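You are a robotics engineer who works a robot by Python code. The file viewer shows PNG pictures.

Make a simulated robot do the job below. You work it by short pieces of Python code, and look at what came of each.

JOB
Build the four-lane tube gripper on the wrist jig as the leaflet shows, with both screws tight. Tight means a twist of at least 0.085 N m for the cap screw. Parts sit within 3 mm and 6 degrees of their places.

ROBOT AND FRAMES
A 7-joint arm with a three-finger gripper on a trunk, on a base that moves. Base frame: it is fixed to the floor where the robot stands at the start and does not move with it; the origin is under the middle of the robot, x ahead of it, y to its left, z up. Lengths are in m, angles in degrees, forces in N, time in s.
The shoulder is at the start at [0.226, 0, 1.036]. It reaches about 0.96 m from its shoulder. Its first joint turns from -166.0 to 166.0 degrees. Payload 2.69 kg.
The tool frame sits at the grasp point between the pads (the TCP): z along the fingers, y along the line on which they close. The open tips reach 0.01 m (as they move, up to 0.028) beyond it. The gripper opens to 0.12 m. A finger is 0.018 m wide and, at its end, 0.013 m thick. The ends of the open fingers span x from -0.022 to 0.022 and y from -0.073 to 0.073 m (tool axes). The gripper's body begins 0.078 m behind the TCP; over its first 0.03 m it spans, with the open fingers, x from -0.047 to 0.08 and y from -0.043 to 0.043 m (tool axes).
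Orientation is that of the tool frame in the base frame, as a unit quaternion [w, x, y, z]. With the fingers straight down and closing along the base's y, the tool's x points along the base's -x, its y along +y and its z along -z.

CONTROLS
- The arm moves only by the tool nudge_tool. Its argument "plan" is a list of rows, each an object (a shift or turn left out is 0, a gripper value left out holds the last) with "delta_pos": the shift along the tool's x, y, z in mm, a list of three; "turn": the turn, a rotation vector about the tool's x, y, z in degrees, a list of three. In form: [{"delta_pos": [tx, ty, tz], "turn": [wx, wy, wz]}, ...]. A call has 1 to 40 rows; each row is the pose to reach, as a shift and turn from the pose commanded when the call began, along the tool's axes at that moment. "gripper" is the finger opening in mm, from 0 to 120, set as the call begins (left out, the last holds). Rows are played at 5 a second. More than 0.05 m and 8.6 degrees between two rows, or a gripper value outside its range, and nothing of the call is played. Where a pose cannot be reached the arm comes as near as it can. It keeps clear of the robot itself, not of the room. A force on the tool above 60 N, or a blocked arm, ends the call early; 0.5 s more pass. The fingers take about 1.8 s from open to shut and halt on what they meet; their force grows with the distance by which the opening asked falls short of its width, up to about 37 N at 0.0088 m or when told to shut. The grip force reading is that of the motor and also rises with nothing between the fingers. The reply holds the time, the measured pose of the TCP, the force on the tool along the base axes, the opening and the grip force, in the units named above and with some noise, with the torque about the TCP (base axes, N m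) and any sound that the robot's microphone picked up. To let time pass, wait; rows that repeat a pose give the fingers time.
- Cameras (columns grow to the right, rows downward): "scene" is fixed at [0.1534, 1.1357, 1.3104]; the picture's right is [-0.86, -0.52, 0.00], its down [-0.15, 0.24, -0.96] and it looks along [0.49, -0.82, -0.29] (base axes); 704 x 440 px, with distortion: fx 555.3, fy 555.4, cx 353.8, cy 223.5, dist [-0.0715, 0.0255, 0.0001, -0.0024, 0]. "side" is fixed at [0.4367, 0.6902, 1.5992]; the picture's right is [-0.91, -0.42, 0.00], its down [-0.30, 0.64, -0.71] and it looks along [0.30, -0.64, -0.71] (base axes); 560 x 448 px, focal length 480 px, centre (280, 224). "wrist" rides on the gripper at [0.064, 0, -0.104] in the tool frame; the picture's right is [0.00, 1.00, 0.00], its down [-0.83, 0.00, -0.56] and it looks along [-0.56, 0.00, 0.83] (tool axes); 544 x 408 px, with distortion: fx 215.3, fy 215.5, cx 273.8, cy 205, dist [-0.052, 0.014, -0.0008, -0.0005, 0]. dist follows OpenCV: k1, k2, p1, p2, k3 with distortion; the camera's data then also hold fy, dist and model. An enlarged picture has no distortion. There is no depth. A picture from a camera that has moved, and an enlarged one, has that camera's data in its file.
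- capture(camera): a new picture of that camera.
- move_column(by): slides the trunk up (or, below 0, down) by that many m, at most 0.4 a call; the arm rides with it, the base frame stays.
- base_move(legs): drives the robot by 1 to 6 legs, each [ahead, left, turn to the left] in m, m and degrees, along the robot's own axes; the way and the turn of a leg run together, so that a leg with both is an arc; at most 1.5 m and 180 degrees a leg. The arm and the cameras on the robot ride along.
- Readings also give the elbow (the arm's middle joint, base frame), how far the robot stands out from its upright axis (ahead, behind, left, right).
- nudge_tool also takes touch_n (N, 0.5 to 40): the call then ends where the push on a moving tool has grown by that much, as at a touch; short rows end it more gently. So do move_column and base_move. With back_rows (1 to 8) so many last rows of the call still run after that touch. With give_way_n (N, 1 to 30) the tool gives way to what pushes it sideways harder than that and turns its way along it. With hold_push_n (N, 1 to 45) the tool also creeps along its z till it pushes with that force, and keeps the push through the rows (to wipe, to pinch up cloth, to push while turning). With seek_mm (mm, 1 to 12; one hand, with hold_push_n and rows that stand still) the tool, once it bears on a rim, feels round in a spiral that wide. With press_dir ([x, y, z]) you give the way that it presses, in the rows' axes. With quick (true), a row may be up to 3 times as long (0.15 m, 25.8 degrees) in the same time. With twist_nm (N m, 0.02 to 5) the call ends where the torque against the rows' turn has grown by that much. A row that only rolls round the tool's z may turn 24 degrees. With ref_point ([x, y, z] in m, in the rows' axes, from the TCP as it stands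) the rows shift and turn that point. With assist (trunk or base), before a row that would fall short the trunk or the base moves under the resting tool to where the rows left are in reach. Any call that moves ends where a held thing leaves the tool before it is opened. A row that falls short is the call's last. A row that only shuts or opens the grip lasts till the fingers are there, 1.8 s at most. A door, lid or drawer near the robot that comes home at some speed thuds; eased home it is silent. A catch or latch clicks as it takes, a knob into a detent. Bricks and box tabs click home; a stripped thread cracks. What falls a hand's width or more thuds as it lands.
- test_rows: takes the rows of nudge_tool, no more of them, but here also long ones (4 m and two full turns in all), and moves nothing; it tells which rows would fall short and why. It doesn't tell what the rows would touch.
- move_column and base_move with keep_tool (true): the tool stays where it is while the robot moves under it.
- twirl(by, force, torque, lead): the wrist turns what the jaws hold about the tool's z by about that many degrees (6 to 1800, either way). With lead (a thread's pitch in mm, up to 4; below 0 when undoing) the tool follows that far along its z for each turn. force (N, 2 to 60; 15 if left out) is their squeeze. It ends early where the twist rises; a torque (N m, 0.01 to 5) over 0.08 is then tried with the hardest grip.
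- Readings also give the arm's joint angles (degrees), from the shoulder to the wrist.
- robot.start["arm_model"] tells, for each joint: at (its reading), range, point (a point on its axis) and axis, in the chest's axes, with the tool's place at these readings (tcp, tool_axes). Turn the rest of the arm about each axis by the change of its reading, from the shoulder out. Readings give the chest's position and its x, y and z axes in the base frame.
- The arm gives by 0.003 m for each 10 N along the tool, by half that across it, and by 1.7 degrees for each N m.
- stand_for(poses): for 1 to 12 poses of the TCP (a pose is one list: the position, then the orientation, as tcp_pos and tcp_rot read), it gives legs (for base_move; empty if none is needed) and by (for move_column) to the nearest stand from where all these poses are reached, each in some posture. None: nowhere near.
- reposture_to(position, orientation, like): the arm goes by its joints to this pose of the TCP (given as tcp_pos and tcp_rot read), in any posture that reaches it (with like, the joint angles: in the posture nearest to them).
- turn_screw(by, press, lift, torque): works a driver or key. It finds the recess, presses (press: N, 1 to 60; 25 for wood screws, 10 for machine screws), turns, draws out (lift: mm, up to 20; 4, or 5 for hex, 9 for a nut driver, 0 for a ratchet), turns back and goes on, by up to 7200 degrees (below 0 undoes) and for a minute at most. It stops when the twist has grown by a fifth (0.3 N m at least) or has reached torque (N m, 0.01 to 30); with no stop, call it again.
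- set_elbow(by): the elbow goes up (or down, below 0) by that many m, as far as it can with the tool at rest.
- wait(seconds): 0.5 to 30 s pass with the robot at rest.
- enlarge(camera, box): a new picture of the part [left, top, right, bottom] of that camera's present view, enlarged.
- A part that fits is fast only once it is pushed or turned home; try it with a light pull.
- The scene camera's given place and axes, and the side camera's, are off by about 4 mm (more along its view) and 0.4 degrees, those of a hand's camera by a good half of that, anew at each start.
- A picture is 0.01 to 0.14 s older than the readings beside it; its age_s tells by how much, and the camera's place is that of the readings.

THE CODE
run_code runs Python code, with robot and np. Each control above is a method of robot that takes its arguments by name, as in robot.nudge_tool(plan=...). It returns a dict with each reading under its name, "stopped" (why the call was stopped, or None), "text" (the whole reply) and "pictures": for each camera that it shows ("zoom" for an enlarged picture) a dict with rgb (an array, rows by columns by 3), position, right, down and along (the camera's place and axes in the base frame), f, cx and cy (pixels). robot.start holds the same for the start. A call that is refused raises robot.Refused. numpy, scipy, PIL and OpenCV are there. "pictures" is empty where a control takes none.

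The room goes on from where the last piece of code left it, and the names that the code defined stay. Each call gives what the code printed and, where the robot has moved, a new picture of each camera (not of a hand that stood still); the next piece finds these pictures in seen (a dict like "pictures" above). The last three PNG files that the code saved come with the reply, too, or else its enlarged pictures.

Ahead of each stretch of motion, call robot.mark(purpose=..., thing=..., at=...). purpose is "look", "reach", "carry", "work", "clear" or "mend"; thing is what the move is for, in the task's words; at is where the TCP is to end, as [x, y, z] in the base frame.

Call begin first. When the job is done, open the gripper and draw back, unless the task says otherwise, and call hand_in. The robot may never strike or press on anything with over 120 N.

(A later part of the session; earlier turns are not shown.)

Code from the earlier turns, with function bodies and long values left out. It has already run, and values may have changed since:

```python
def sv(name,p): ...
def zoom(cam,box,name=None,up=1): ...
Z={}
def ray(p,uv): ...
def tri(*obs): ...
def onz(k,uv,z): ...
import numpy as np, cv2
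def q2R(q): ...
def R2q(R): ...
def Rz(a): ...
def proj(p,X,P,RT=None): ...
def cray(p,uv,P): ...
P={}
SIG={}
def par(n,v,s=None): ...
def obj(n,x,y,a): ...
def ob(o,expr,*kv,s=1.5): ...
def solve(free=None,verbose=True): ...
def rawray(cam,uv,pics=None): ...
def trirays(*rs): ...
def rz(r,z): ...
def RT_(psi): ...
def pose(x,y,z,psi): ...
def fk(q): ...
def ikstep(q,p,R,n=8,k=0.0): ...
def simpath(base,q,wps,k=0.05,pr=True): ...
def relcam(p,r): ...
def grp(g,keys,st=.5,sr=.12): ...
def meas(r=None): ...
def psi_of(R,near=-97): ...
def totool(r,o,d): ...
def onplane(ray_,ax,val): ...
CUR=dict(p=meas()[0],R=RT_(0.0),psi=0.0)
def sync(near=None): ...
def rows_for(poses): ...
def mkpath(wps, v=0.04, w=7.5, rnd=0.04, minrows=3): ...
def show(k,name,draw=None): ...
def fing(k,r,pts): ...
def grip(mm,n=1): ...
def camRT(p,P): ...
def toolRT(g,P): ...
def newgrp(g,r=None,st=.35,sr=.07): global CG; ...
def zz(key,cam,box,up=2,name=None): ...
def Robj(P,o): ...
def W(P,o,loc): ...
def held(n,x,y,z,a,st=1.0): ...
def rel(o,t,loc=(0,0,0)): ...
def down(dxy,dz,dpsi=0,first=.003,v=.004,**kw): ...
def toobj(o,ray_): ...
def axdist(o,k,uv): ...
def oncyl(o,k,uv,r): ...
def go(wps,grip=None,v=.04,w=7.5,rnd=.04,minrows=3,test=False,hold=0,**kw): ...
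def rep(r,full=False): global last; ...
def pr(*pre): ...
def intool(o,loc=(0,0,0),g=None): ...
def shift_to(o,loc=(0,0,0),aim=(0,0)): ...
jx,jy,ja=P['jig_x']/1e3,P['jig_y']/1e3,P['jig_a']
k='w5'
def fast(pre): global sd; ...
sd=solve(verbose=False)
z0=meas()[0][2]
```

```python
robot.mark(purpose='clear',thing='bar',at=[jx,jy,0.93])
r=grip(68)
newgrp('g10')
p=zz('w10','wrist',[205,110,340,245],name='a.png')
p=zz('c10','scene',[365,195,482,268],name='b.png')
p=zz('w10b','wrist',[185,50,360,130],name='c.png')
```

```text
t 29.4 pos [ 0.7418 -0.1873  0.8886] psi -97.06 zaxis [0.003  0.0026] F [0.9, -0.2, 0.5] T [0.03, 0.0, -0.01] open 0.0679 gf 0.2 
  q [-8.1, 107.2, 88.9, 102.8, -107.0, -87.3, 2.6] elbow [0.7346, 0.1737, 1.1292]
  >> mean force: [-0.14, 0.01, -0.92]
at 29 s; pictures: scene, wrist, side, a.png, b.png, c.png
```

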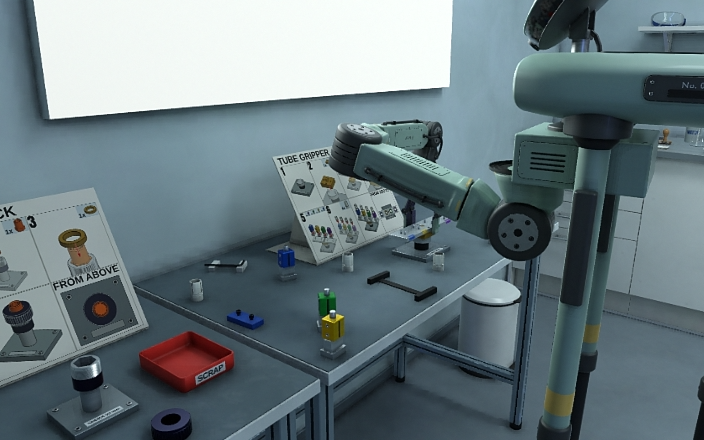

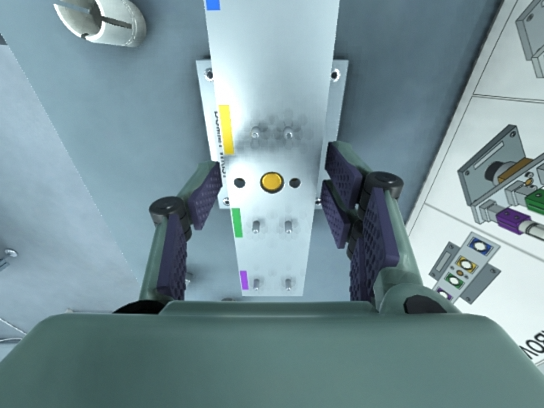

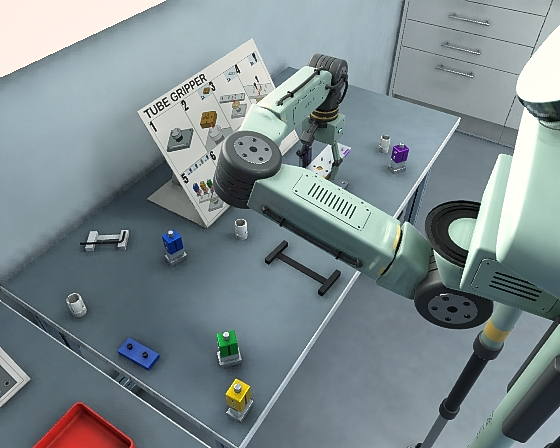

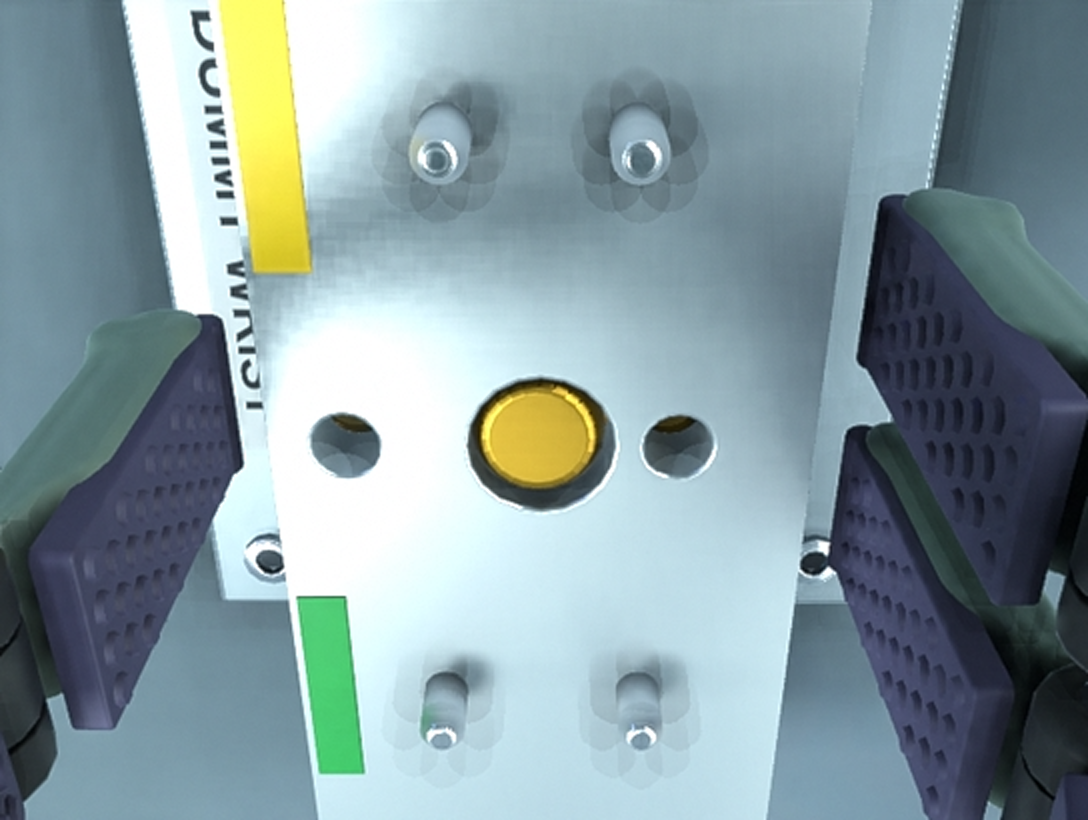

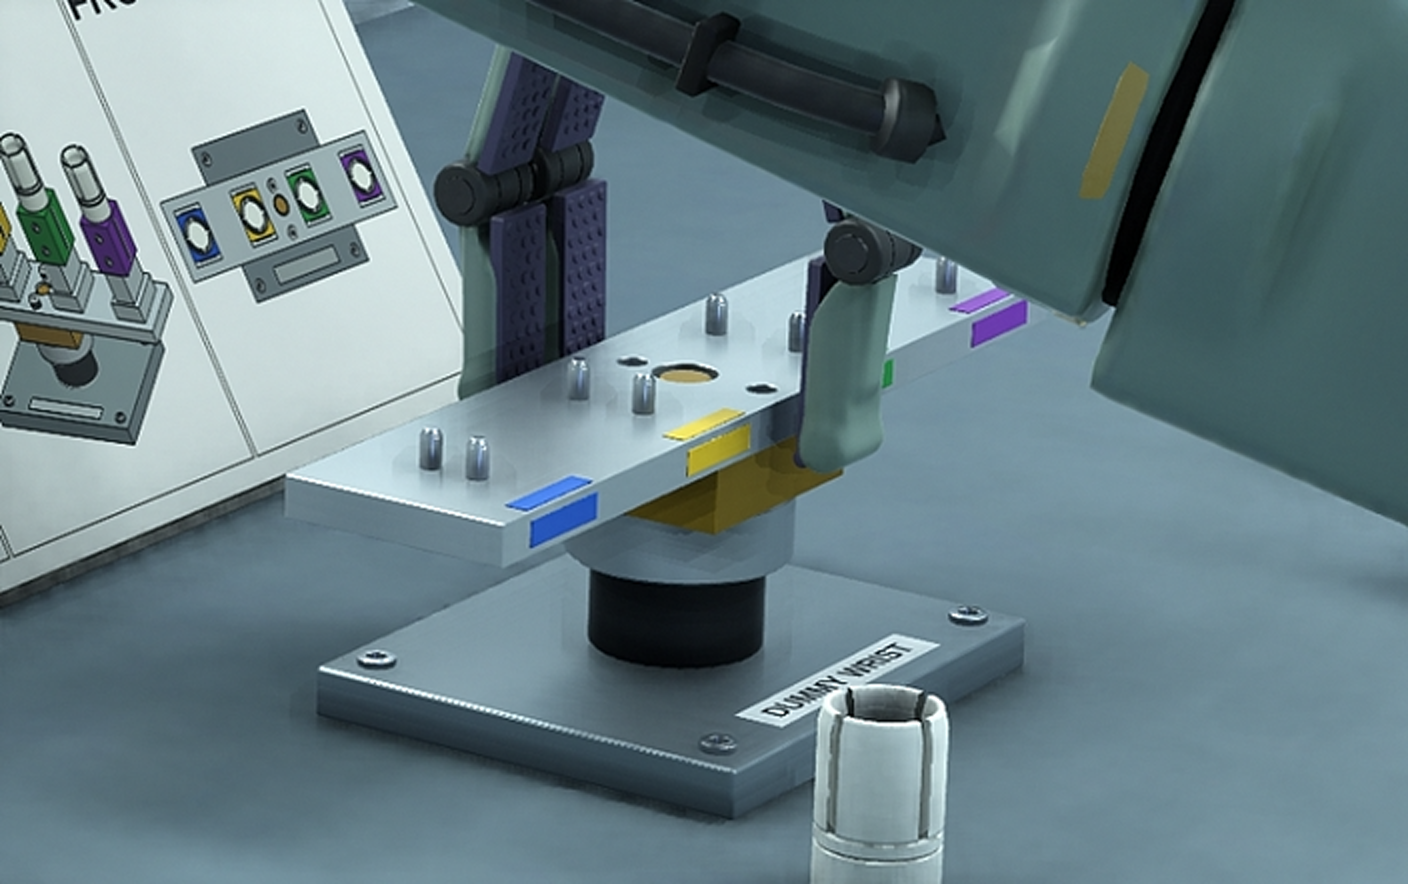

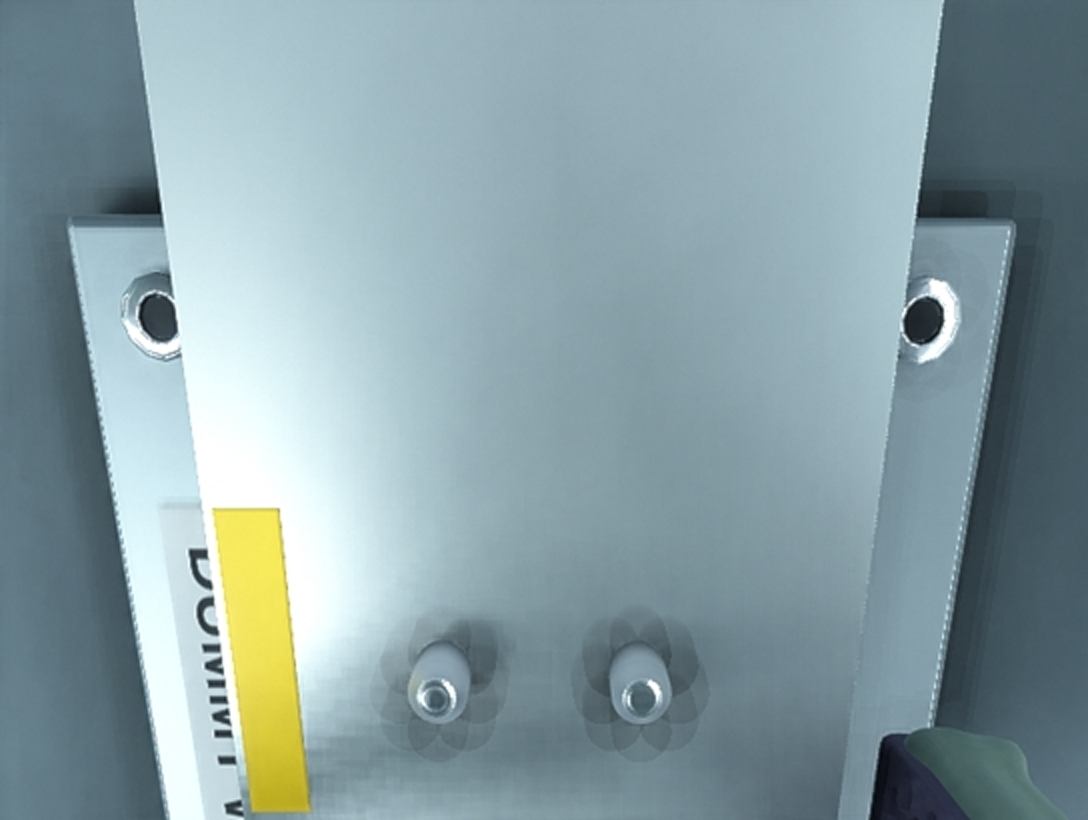

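```python
obj('pr',741.5,-187,-97);par('pr_z',52)
k='w10'
ob('pr','(0,0,rH)',(k,(542.5,444)));ob('pr','(0,-rS,rH)',(k,(345,444.5)));ob('pr','(0,rS2,rH)',(k,(678.5,446)))
ob('pr','(lx1,-ly1,rH+rP)',(k,(437.5,159.5)));ob('pr','(lx1,ly1,rH+rP)',(k,(642.5,159.5)));ob('pr','(lx2,-ly2,rH+rP)',(k,(441.5,737)));ob('pr','(lx2,ly2,rH+rP)',(k,(641.5,737.5)))
ob('jig','(jL-jS,-jW+jS,jSz)',(k,(268.5,561)));ob('jig','(jL-jS,jW-jS,jSz)',(k,(815,562)))
ob('pb','(0,0,bB)',(k,(538.5,436)))
k='w10b'
ob('jig','(-jL,-jW,jH)',(k,(67,224)),s=2);ob('jig','(-jL,jW,jH)',(k,(1016,226)),s=2);ob('jig','(-jL+jS,jW-jS,jSz)',(k,(923,319)));ob('jig','(-jL+jS,-jW+jS,jSz)',(k,(159,316)))
k='c10'
ob('pr','(-rL,rW,rH)',(k,(285,475)));ob('pr','(-rL,-rW,rH)',(k,(503,525)));ob('pr','(-rL,-rW,rH-rT)',(k,(502,568)),s=2);ob('pr','(0,0,rH)',(k,(685,373)));ob('pr','(0,rS2,rH)',(k,(632.5,361)));ob('pr','(0,-rS,rH)',(k,(761.5,388)))
sd=solve(verbose=False);pr('wrist','pb','pr','tz','g10','jig','hold','rT','bB','bH')
rel('pr','pb')
s1=W(P,'hold',(P['hS'],0,P['hZ']));s2=W(P,'hold',(-P['hS'],0,P['hZ']));print(s1,s2)
r=go([(CUR['p'][0],CUR['p'][1],.93,CUR['psi'])],v=.035)
robot.mark(purpose='reach',thing='first cap screw',at=[s1[0],s1[1],0.84])
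r=go([(.755,-.12,.945,-97),(s1[0]-.01,s1[1]-.02,.935,-97),(s1[0],s1[1],.866,-97)],grip=20,rnd=.06)
newgrp('g11')
p=zz('w11','wrist',[205,95,345,200],name='a.png')
p=zz('c11','scene',[190,270,307,343],name='b.png')
```

```text
rms 0.5208207024278173
wrist_t0=0.83(0.32)  wrist_r0=-0.06(0.05)  wrist_t1=0.84(1.06)  wrist_r1=-0.01(0.05)  wrist_t2=1.92(1.58)  wrist_r2=0.02(0.06)  tz=798.44(1.89)  jig_x=741.45(0.24)  jig_y=-187.03(0.22)  jig_a=-96.96(0.06)  hold_x=866.68(0.51)  hold_y=383.82(0.48)  hold_a=-183.26(0.09)  bH=15.51(0.12)  bB=24.53(0.22)  rT=9.51(0.25)  pb_x=741.09(0.26)  pb_y=-186.84(0.26)  pb_a=-97.10(0.14)  pb_z=50.05(0.22)  g10_t0=-0.34(0.21)  g10_r0=-0.04(0.07)  g10_t1=0.12(0.20)  g10_r1=0.01(0.06)  g10_t2=-0.30(0.23)  g10_r2=-0.02(0.06)  pr_x=741.56(0.27)  pr_y=-187.58(0.27)  pr_a=-96.99(0.11)  pr_z=51.97(0.22)
pr minus pb world mm [ 0.4653 -0.7416  1.9172] yaw 0.11424636090244178 tilt None None
[0.8486 0.3848 0.8199] [0.8847 0.3828 0.8199]
t 30.5 pos [ 0.7416 -0.1883  0.929 ] psi -97.22 zaxis [0. 0.] F [0.2, 0.5, 0.5] T [0.02, 0.06, 0.0] open 0.0679 gf 0.1 
  q [-8.1, 109.3, 84.9, 100.7, -109.9, -91.2, 3.4] elbow [0.7336, 0.1762, 1.1473]
  rows 4 cmd [ 0.7418 -0.1875  0.93  ] -97.14 meas-cmd mm [-0.1763 -0.7517 -1.    ]
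t 34.7 pos [0.8486 0.3847 0.8659] psi -97.13 zaxis [0. 0.] F [0.6, 0.6, 1.3] T [-0.03, -0.03, 0.01] open 0.0201 gf 0.1 
  q [-76.5, 95.2, 83.2, 100.3, -96.4, -95.8, 72.7] elbow [0.5083, 0.501, 1.0611]
  rows 19 cmd [0.8486 0.3848 0.866 ] -97.0 meas-cmd mm [-0.0399 -0.1441 -0.1   ]
at 35 s; pictures: scene, wrist, side, a.png, b.png
```

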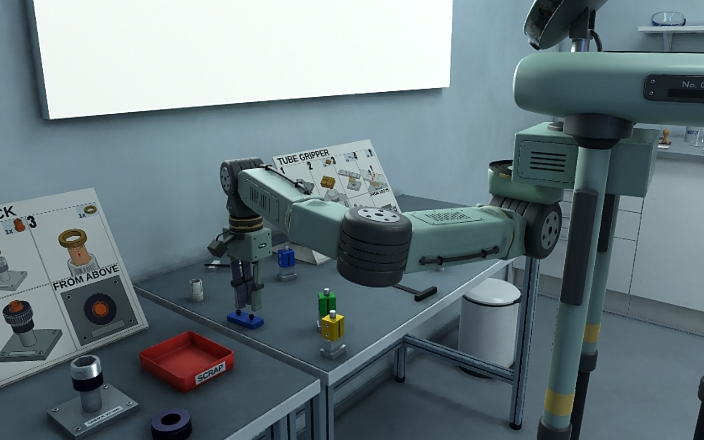

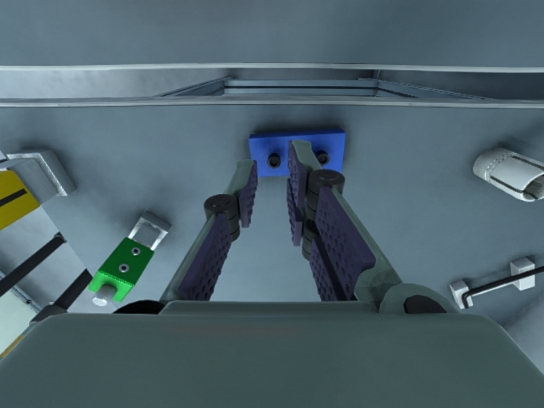

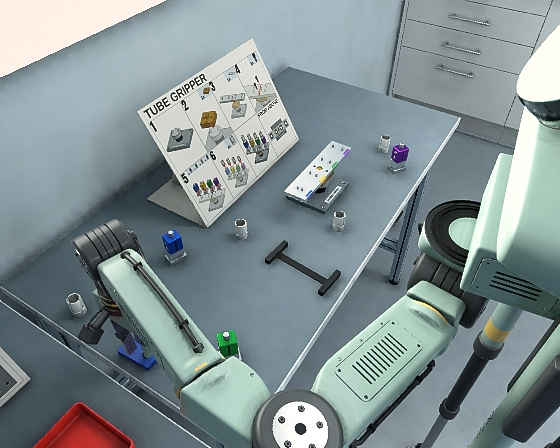

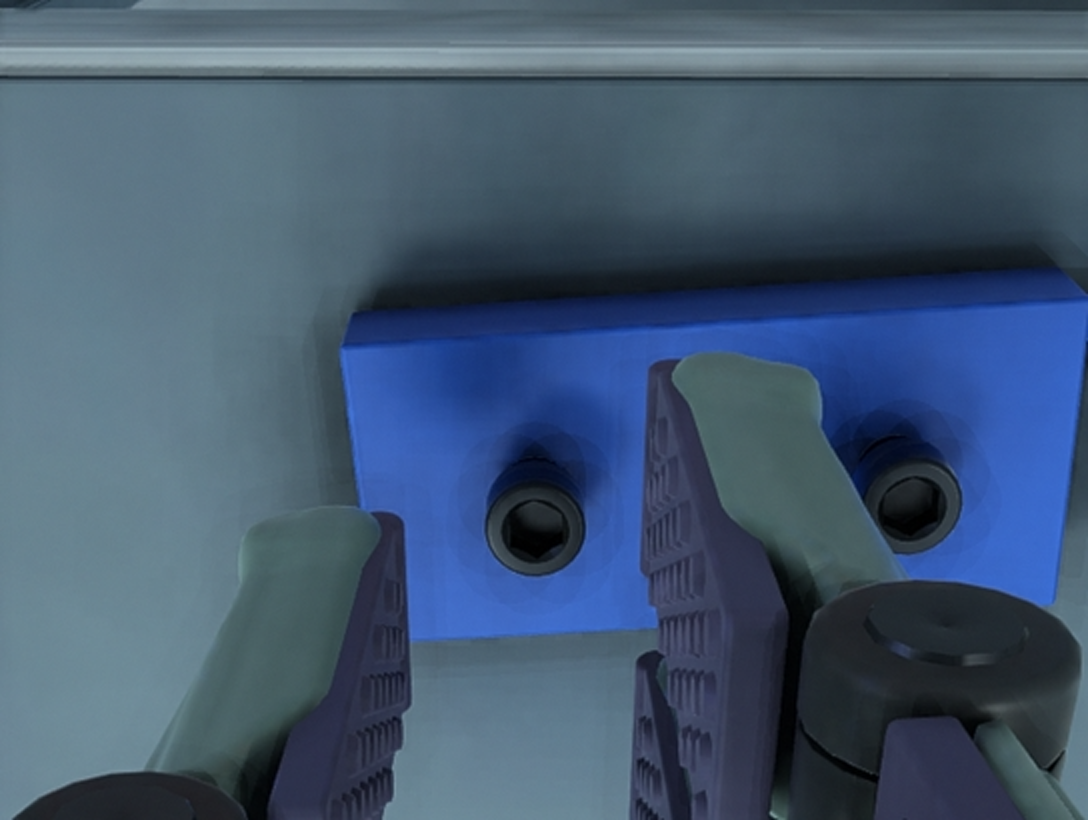

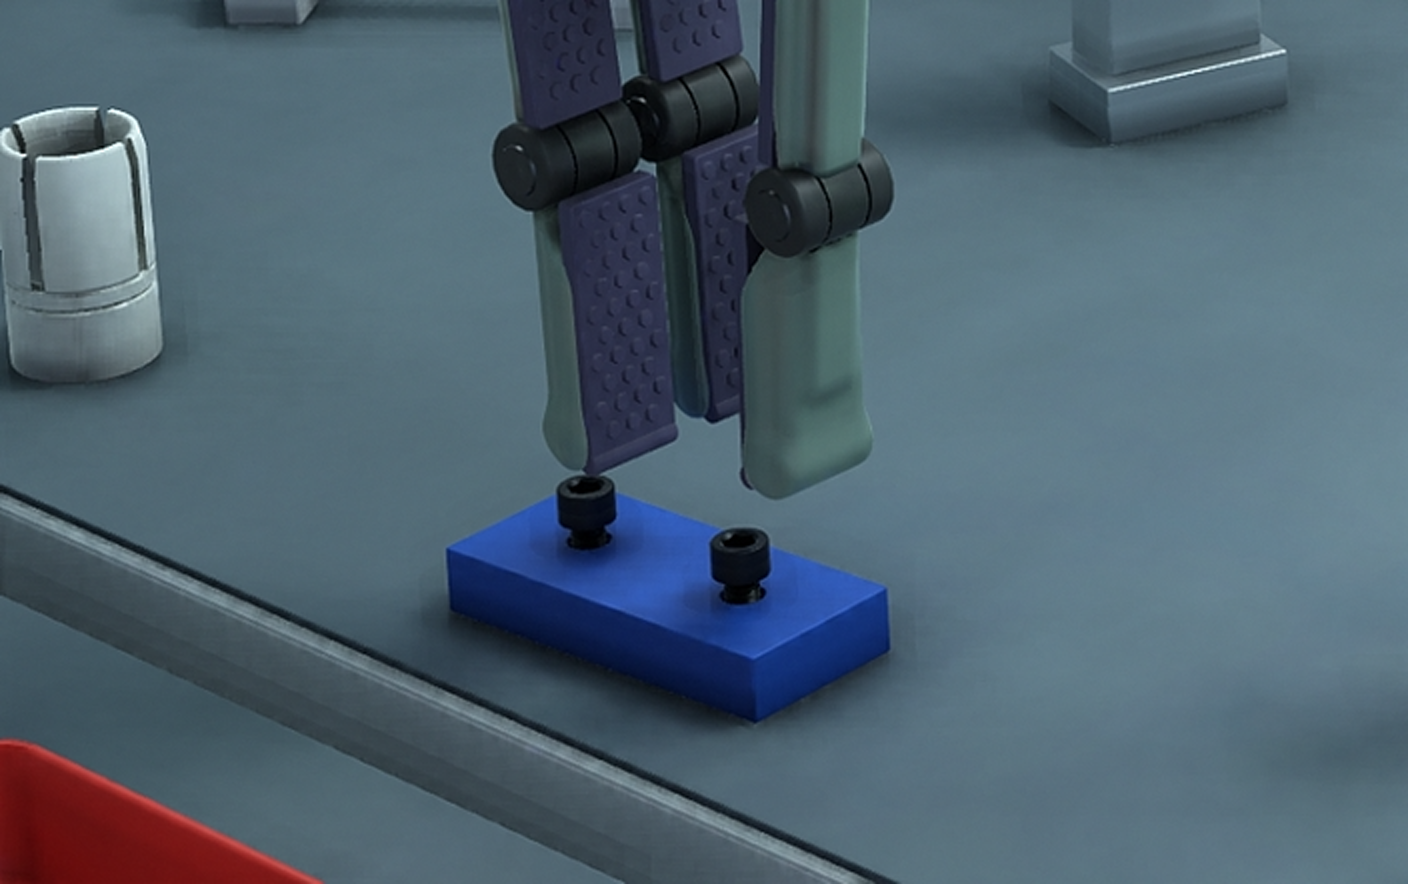

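```python
k='w11'
ob('hold','(hS,0,hZ)',(k,(535,530)),('c11',(740,539)));ob('hold','(-hS,0,hZ)',(k,(912.5,507)));ob('hold','(hL,-hW,hH)',(k,(342,347)));ob('hold','(-hL,hW,hH)',(k,(1055,603)),s=2)
sd=solve(verbose=False);pr('hold','h','g11','wrist_t')
print(intool('hold',(P['hS'],0,P['hZ'])))
def ctri(*obs): return trirays(*[cray(Z[k],uv,P) for k,uv in obs])
def w2t(X,g=None):
    tp,tR=toolRT(g or CG,P);return tR.T@(X-tp)*1e3
print('near finger outer corner',w2t(ctri(('w11',(660,360)),('c11',(590,477)))))
print('near finger inner corner',w2t(ctri(('w11',(645,570)),('c11',(675,441)))))
print('far finger inner corner',w2t(ctri(('w11',(647,653)),('c11',(711,422)))))
print('thumb corner',w2t(ctri(('w11',(394,513)),('c11',(746,490)))))
for uv in [(486,530),(585,530)]: print(w2t(rz(cray(Z['w11'],uv,P),(P['tz']+P['hZ']-.5)*1e-3)))
print(oncyl('hold','c11',(740,586),1e9) if 0 else '')
o,d=cray(Z['c11'],(740,586),P);a,d=toobj('hold',(o,d));a=a-[P['hS'],0,0];s=-(a[:2]@d[:2])/(d[:2]@d[:2]);x=a+s*d;print('head bottom',x-d*5/np.linalg.norm(d[:2]))
p=zz('s11','side',[272,133,365,207.4],name='a.png')
p=zz('w11b','wrist',[60,200,200,315],name='b.png')
p=zz('w11c','wrist',[440,120,544,220],name='c.png')
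```

```text
rms 0.5220022664120871
wrist_t0=0.91(0.32)  wrist_t1=0.75(1.06)  wrist_t2=1.92(1.57)  hold_x=867.32(0.41)  hold_y=383.61(0.40)  hold_a=-183.29(0.08)  hL=35.82(0.07)  hW=15.75(0.05)  hH=11.15(0.14)  hS=18.05(0.08)  hZ=21.48(0.16)  hb_x=742.21(0.27)  hb_y=-186.90(0.28)  hb_a=-97.19(0.14)  hb_z=69.89(0.22)  hb_rx=0.03(0.24)  hb_ry=0.19(0.25)  hr_x=740.67(0.32)  hr_y=-187.00(0.33)  hr_a=-96.95(0.11)  hr_z=66.07(0.25)  hr_rx=0.15(0.13)  hr_ry=-0.09(0.30)  g11_t0=-0.56(0.31)  g11_r0=0.01(0.07)  g11_t1=0.17(0.29)  g11_r1=0.02(0.07)  g11_t2=0.01(0.30)  g11_r2=-0.01(0.07)
(array([-0.0761,  1.2929, 46.0285]), np.float64(-97.14369454719808))
near finger outer corner [21.7408 11.3726 29.2786]
near finger inner corner [ 3.7433 10.9776 29.2186]
far finger inner corner [-4.2254 11.3722 28.8745]
thumb corner [  8.0768 -10.7873  30.2197]
[-0.2696 -3.4554 46.5301]
[-0.2275  6.0963 46.5268]

head bottom [ 3.3326 -3.7477 15.5539]
at 35 s; pictures: a.png, b.png, c.png
```

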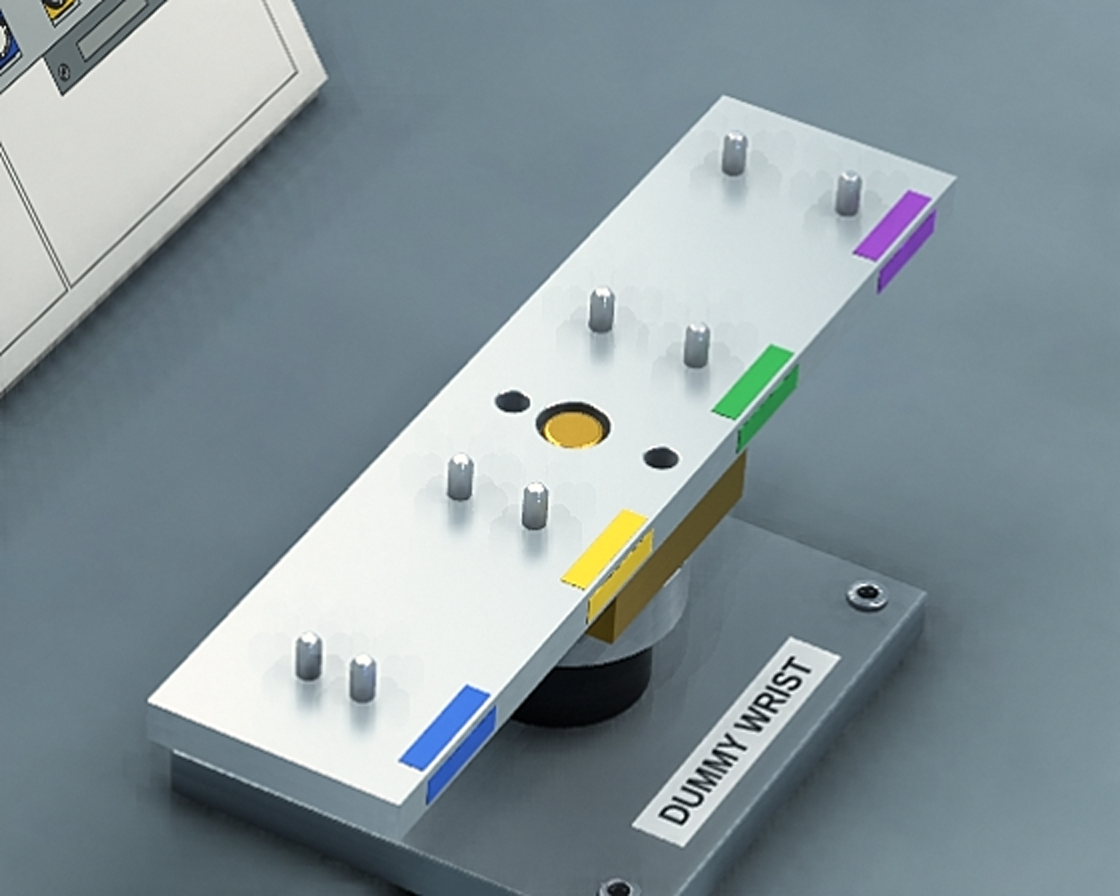

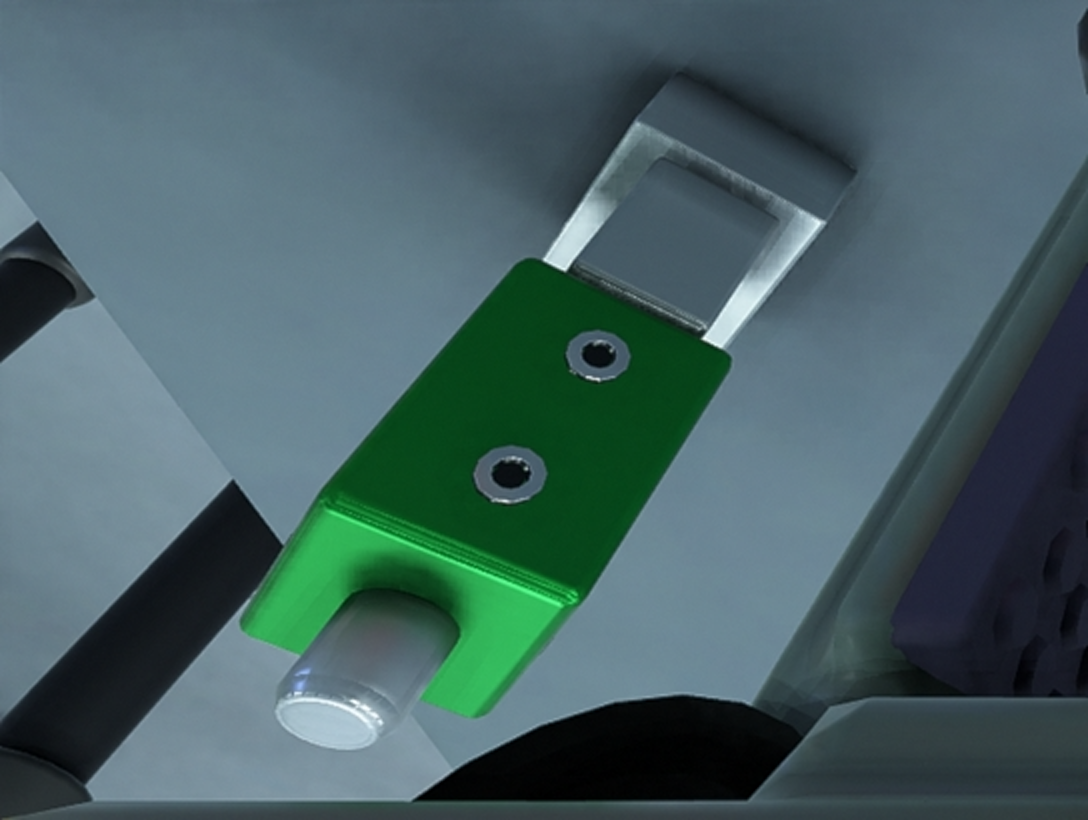

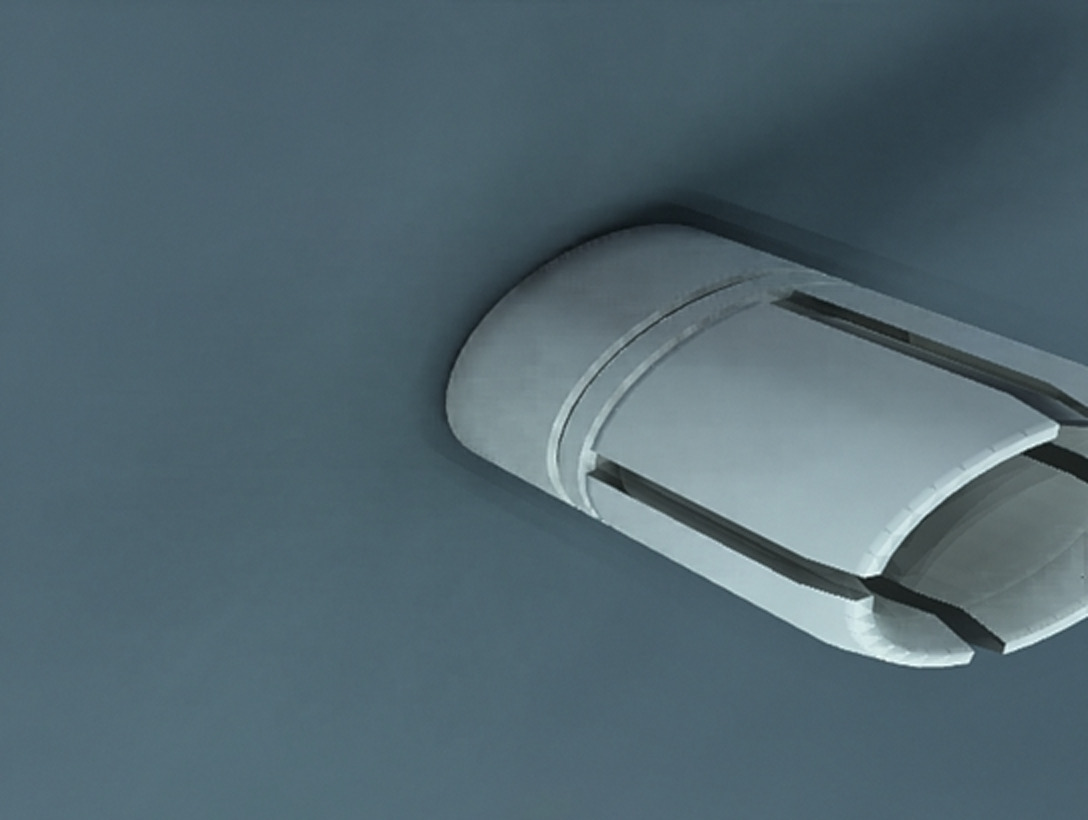

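```python
SIG['tz']=(800,.15)
k='s11'
ob('pr','(-rL,rW,rH)',(k,(147,702)));ob('pr','(-rL,-rW,rH)',(k,(402,806)));ob('pr','(rL,rW,rH)',(k,(724,95)));ob('pr','(rL,-rW,rH)',(k,(957,177)));ob('pr','(0,rS2,rH)',(k,(512.5,401.5)));ob('pr','(0,-rS,rH)',(k,(661,458)))
sd=solve(verbose=False);pr('wrist','pr','pb','tz');print(intool('hold',(P['hS'],0,P['hZ'])))
r=go([(CUR['p'][0],CUR['p'][1],.843,CUR['psi'])],v=.012)
r=grip(3.5);newgrp('g12')
p=zz('w12','wrist',[227,135,318,203],name='a.png')
p=zz('c12','scene',[190,270,307,343],name='b.png')
```

```text
rms 0.5248733562070266
wrist_t0=0.90(0.32)  wrist_r0=-0.07(0.05)  wrist_t1=1.58(0.28)  wrist_r1=-0.03(0.05)  wrist_t2=0.57(0.33)  wrist_r2=0.06(0.05)  tz=799.99(0.15)  pb_x=741.15(0.26)  pb_y=-186.78(0.27)  pb_a=-97.15(0.14)  pb_z=50.05(0.22)  pr_x=741.62(0.26)  pr_y=-187.49(0.27)  pr_a=-96.97(0.07)  pr_z=51.95(0.20)
(array([-0.0472,  1.2893, 44.445 ]), np.float64(-97.14403703663004))
t 35.9 pos [0.8476 0.3836 0.8415] psi -97.13 zaxis [ 0.0013 -0.0015] F [0.5, -1.2, 0.5] T [0.03, 0.01, 0.02] open 0.0201 gf 0.0 
  q [-76.7, 92.9, 85.5, 101.1, -93.7, -93.9, 72.5] elbow [0.5066, 0.5022, 1.0517]
  rows 5 cmd [0.8486 0.3848 0.843 ] -97.0 meas-cmd mm [-1.0399 -1.2441 -1.5   ]
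t 37.0 pos [0.8477 0.3835 0.8412] psi -97.13 zaxis [0. 0.] F [0.1, -0.4, -0.6] T [0.03, -0.02, 0.0] open 0.0072 gf 23.5 
  q [-76.7, 92.9, 85.6, 101.1, -93.7, -93.9, 72.5] elbow [0.5066, 0.5022, 1.0517]
  >> mean force: [0.06, -0.15, 0.1]
at 37 s; pictures: scene, wrist, side, a.png, b.png
```

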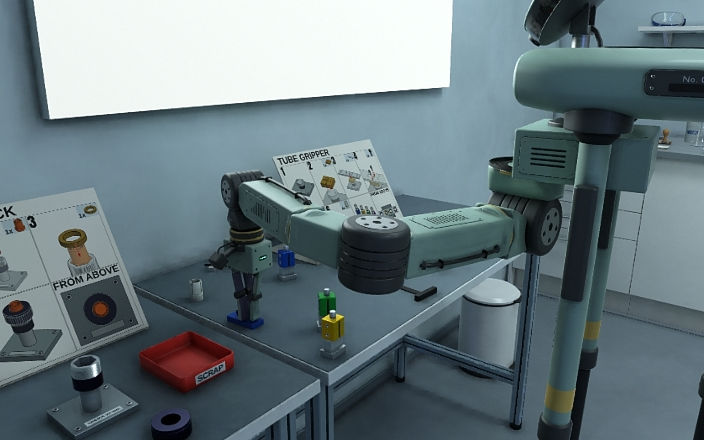

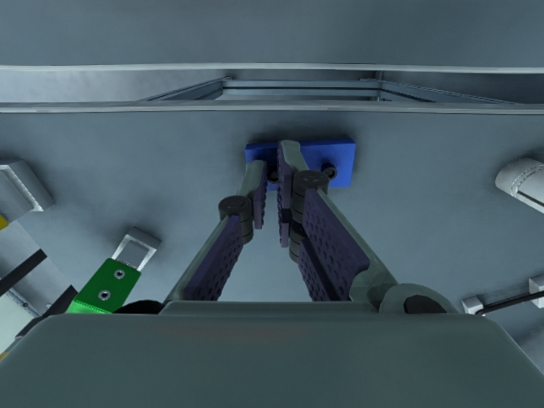

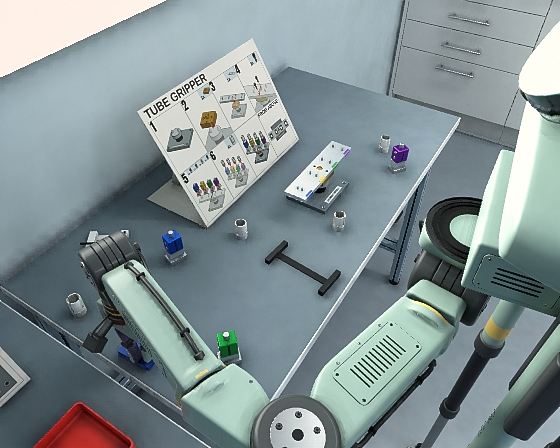

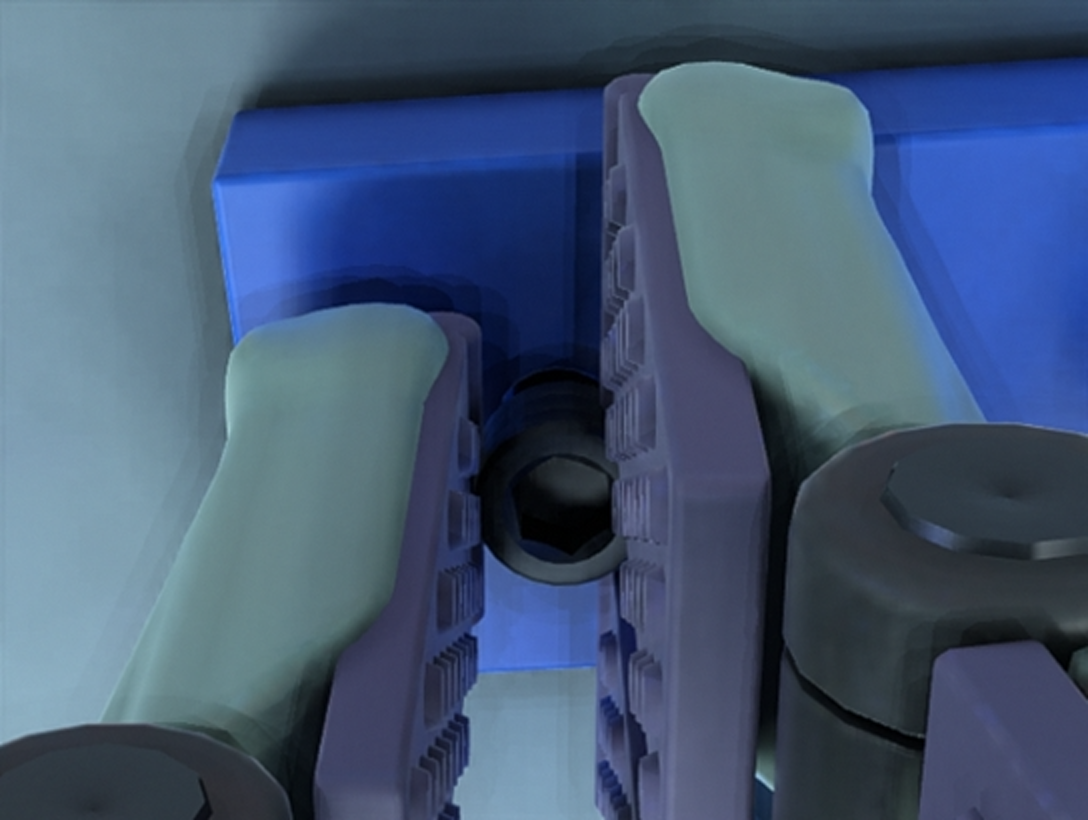

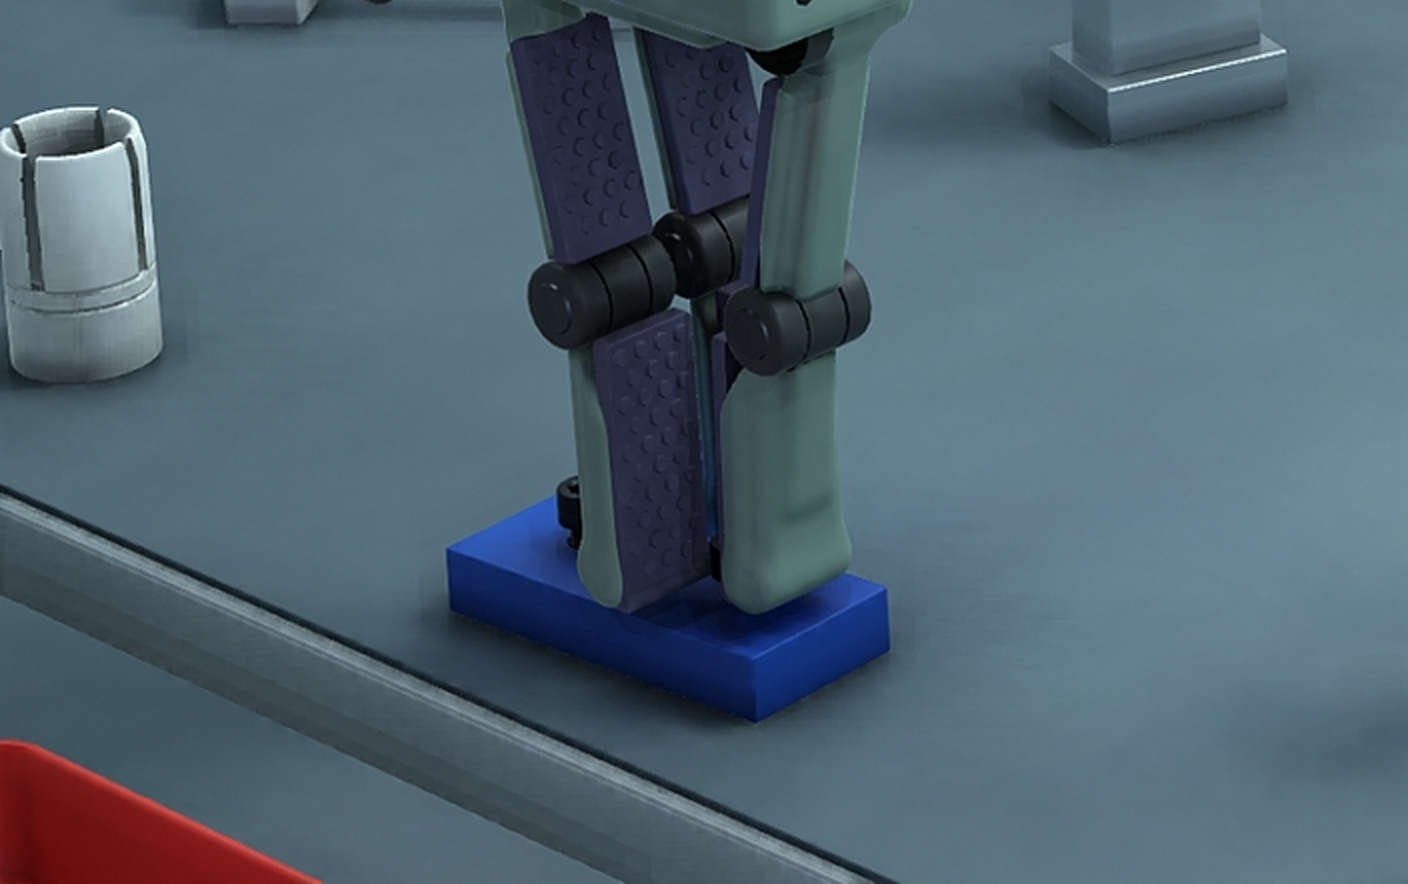

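```python
hA=W(P,'pr',(0,-P['rS'],P['rH']));hB=W(P,'pr',(0,P['rS2'],P['rH']));print(hA,hB)
tA=hA-RT_(-97)@np.array([0,.0013,0])
robot.mark(purpose='carry',thing='first cap screw',at=[tA[0],tA[1],0.907])
x,y=CUR['p'][:2]
r=go([(x,y,.865,-97)],v=.012)
r=go([(x-.005,y-.01,.955,-97),(tA[0],tA[1],.955,-97),(tA[0],tA[1],.922,-97)],rnd=.06)
newgrp('g13')
p=zz('w13','wrist',[227,125,318,193],name='a.png')
p=zz('c13','scene',[365,180,482,253],name='b.png')
p=zz('s13','side',[272,120,365,194.4],name='c.png')
```

```text
[ 0.7217 -0.1851  0.8754] [ 0.7555 -0.1892  0.8754]
t 38.3 pos [0.8481 0.3844 0.8643] psi -97.13 zaxis [ 0.0013 -0.0015] F [-0.7, -0.8, -0.4] T [0.01, -0.03, 0.0] open 0.0067 gf 31.0 
  q [-76.5, 94.1, 83.4, 100.6, -95.3, -95.7, 72.6] elbow [0.5071, 0.5033, 1.0628]
  rows 5 cmd [0.8486 0.3848 0.865 ] -97.0 meas-cmd mm [-0.5399 -0.4441 -0.7   ]
t 42.8 pos [ 0.72   -0.1848  0.9223] psi -97.13 zaxis [0. 0.] F [-0.3, -0.3, 0.0] T [0.04, 0.01, 0.02] open 0.0067 gf 31.6 
  q [-8.3, 106.9, 84.0, 105.0, -108.0, -91.2, -0.6] elbow [0.7364, 0.1776, 1.1385]
  rows 20 cmd [ 0.7204 -0.1849  0.922 ] -97.0 meas-cmd mm [-0.4285  0.093   0.3   ]
at 43 s; pictures: scene, wrist, side, a.png, b.png, c.png
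```

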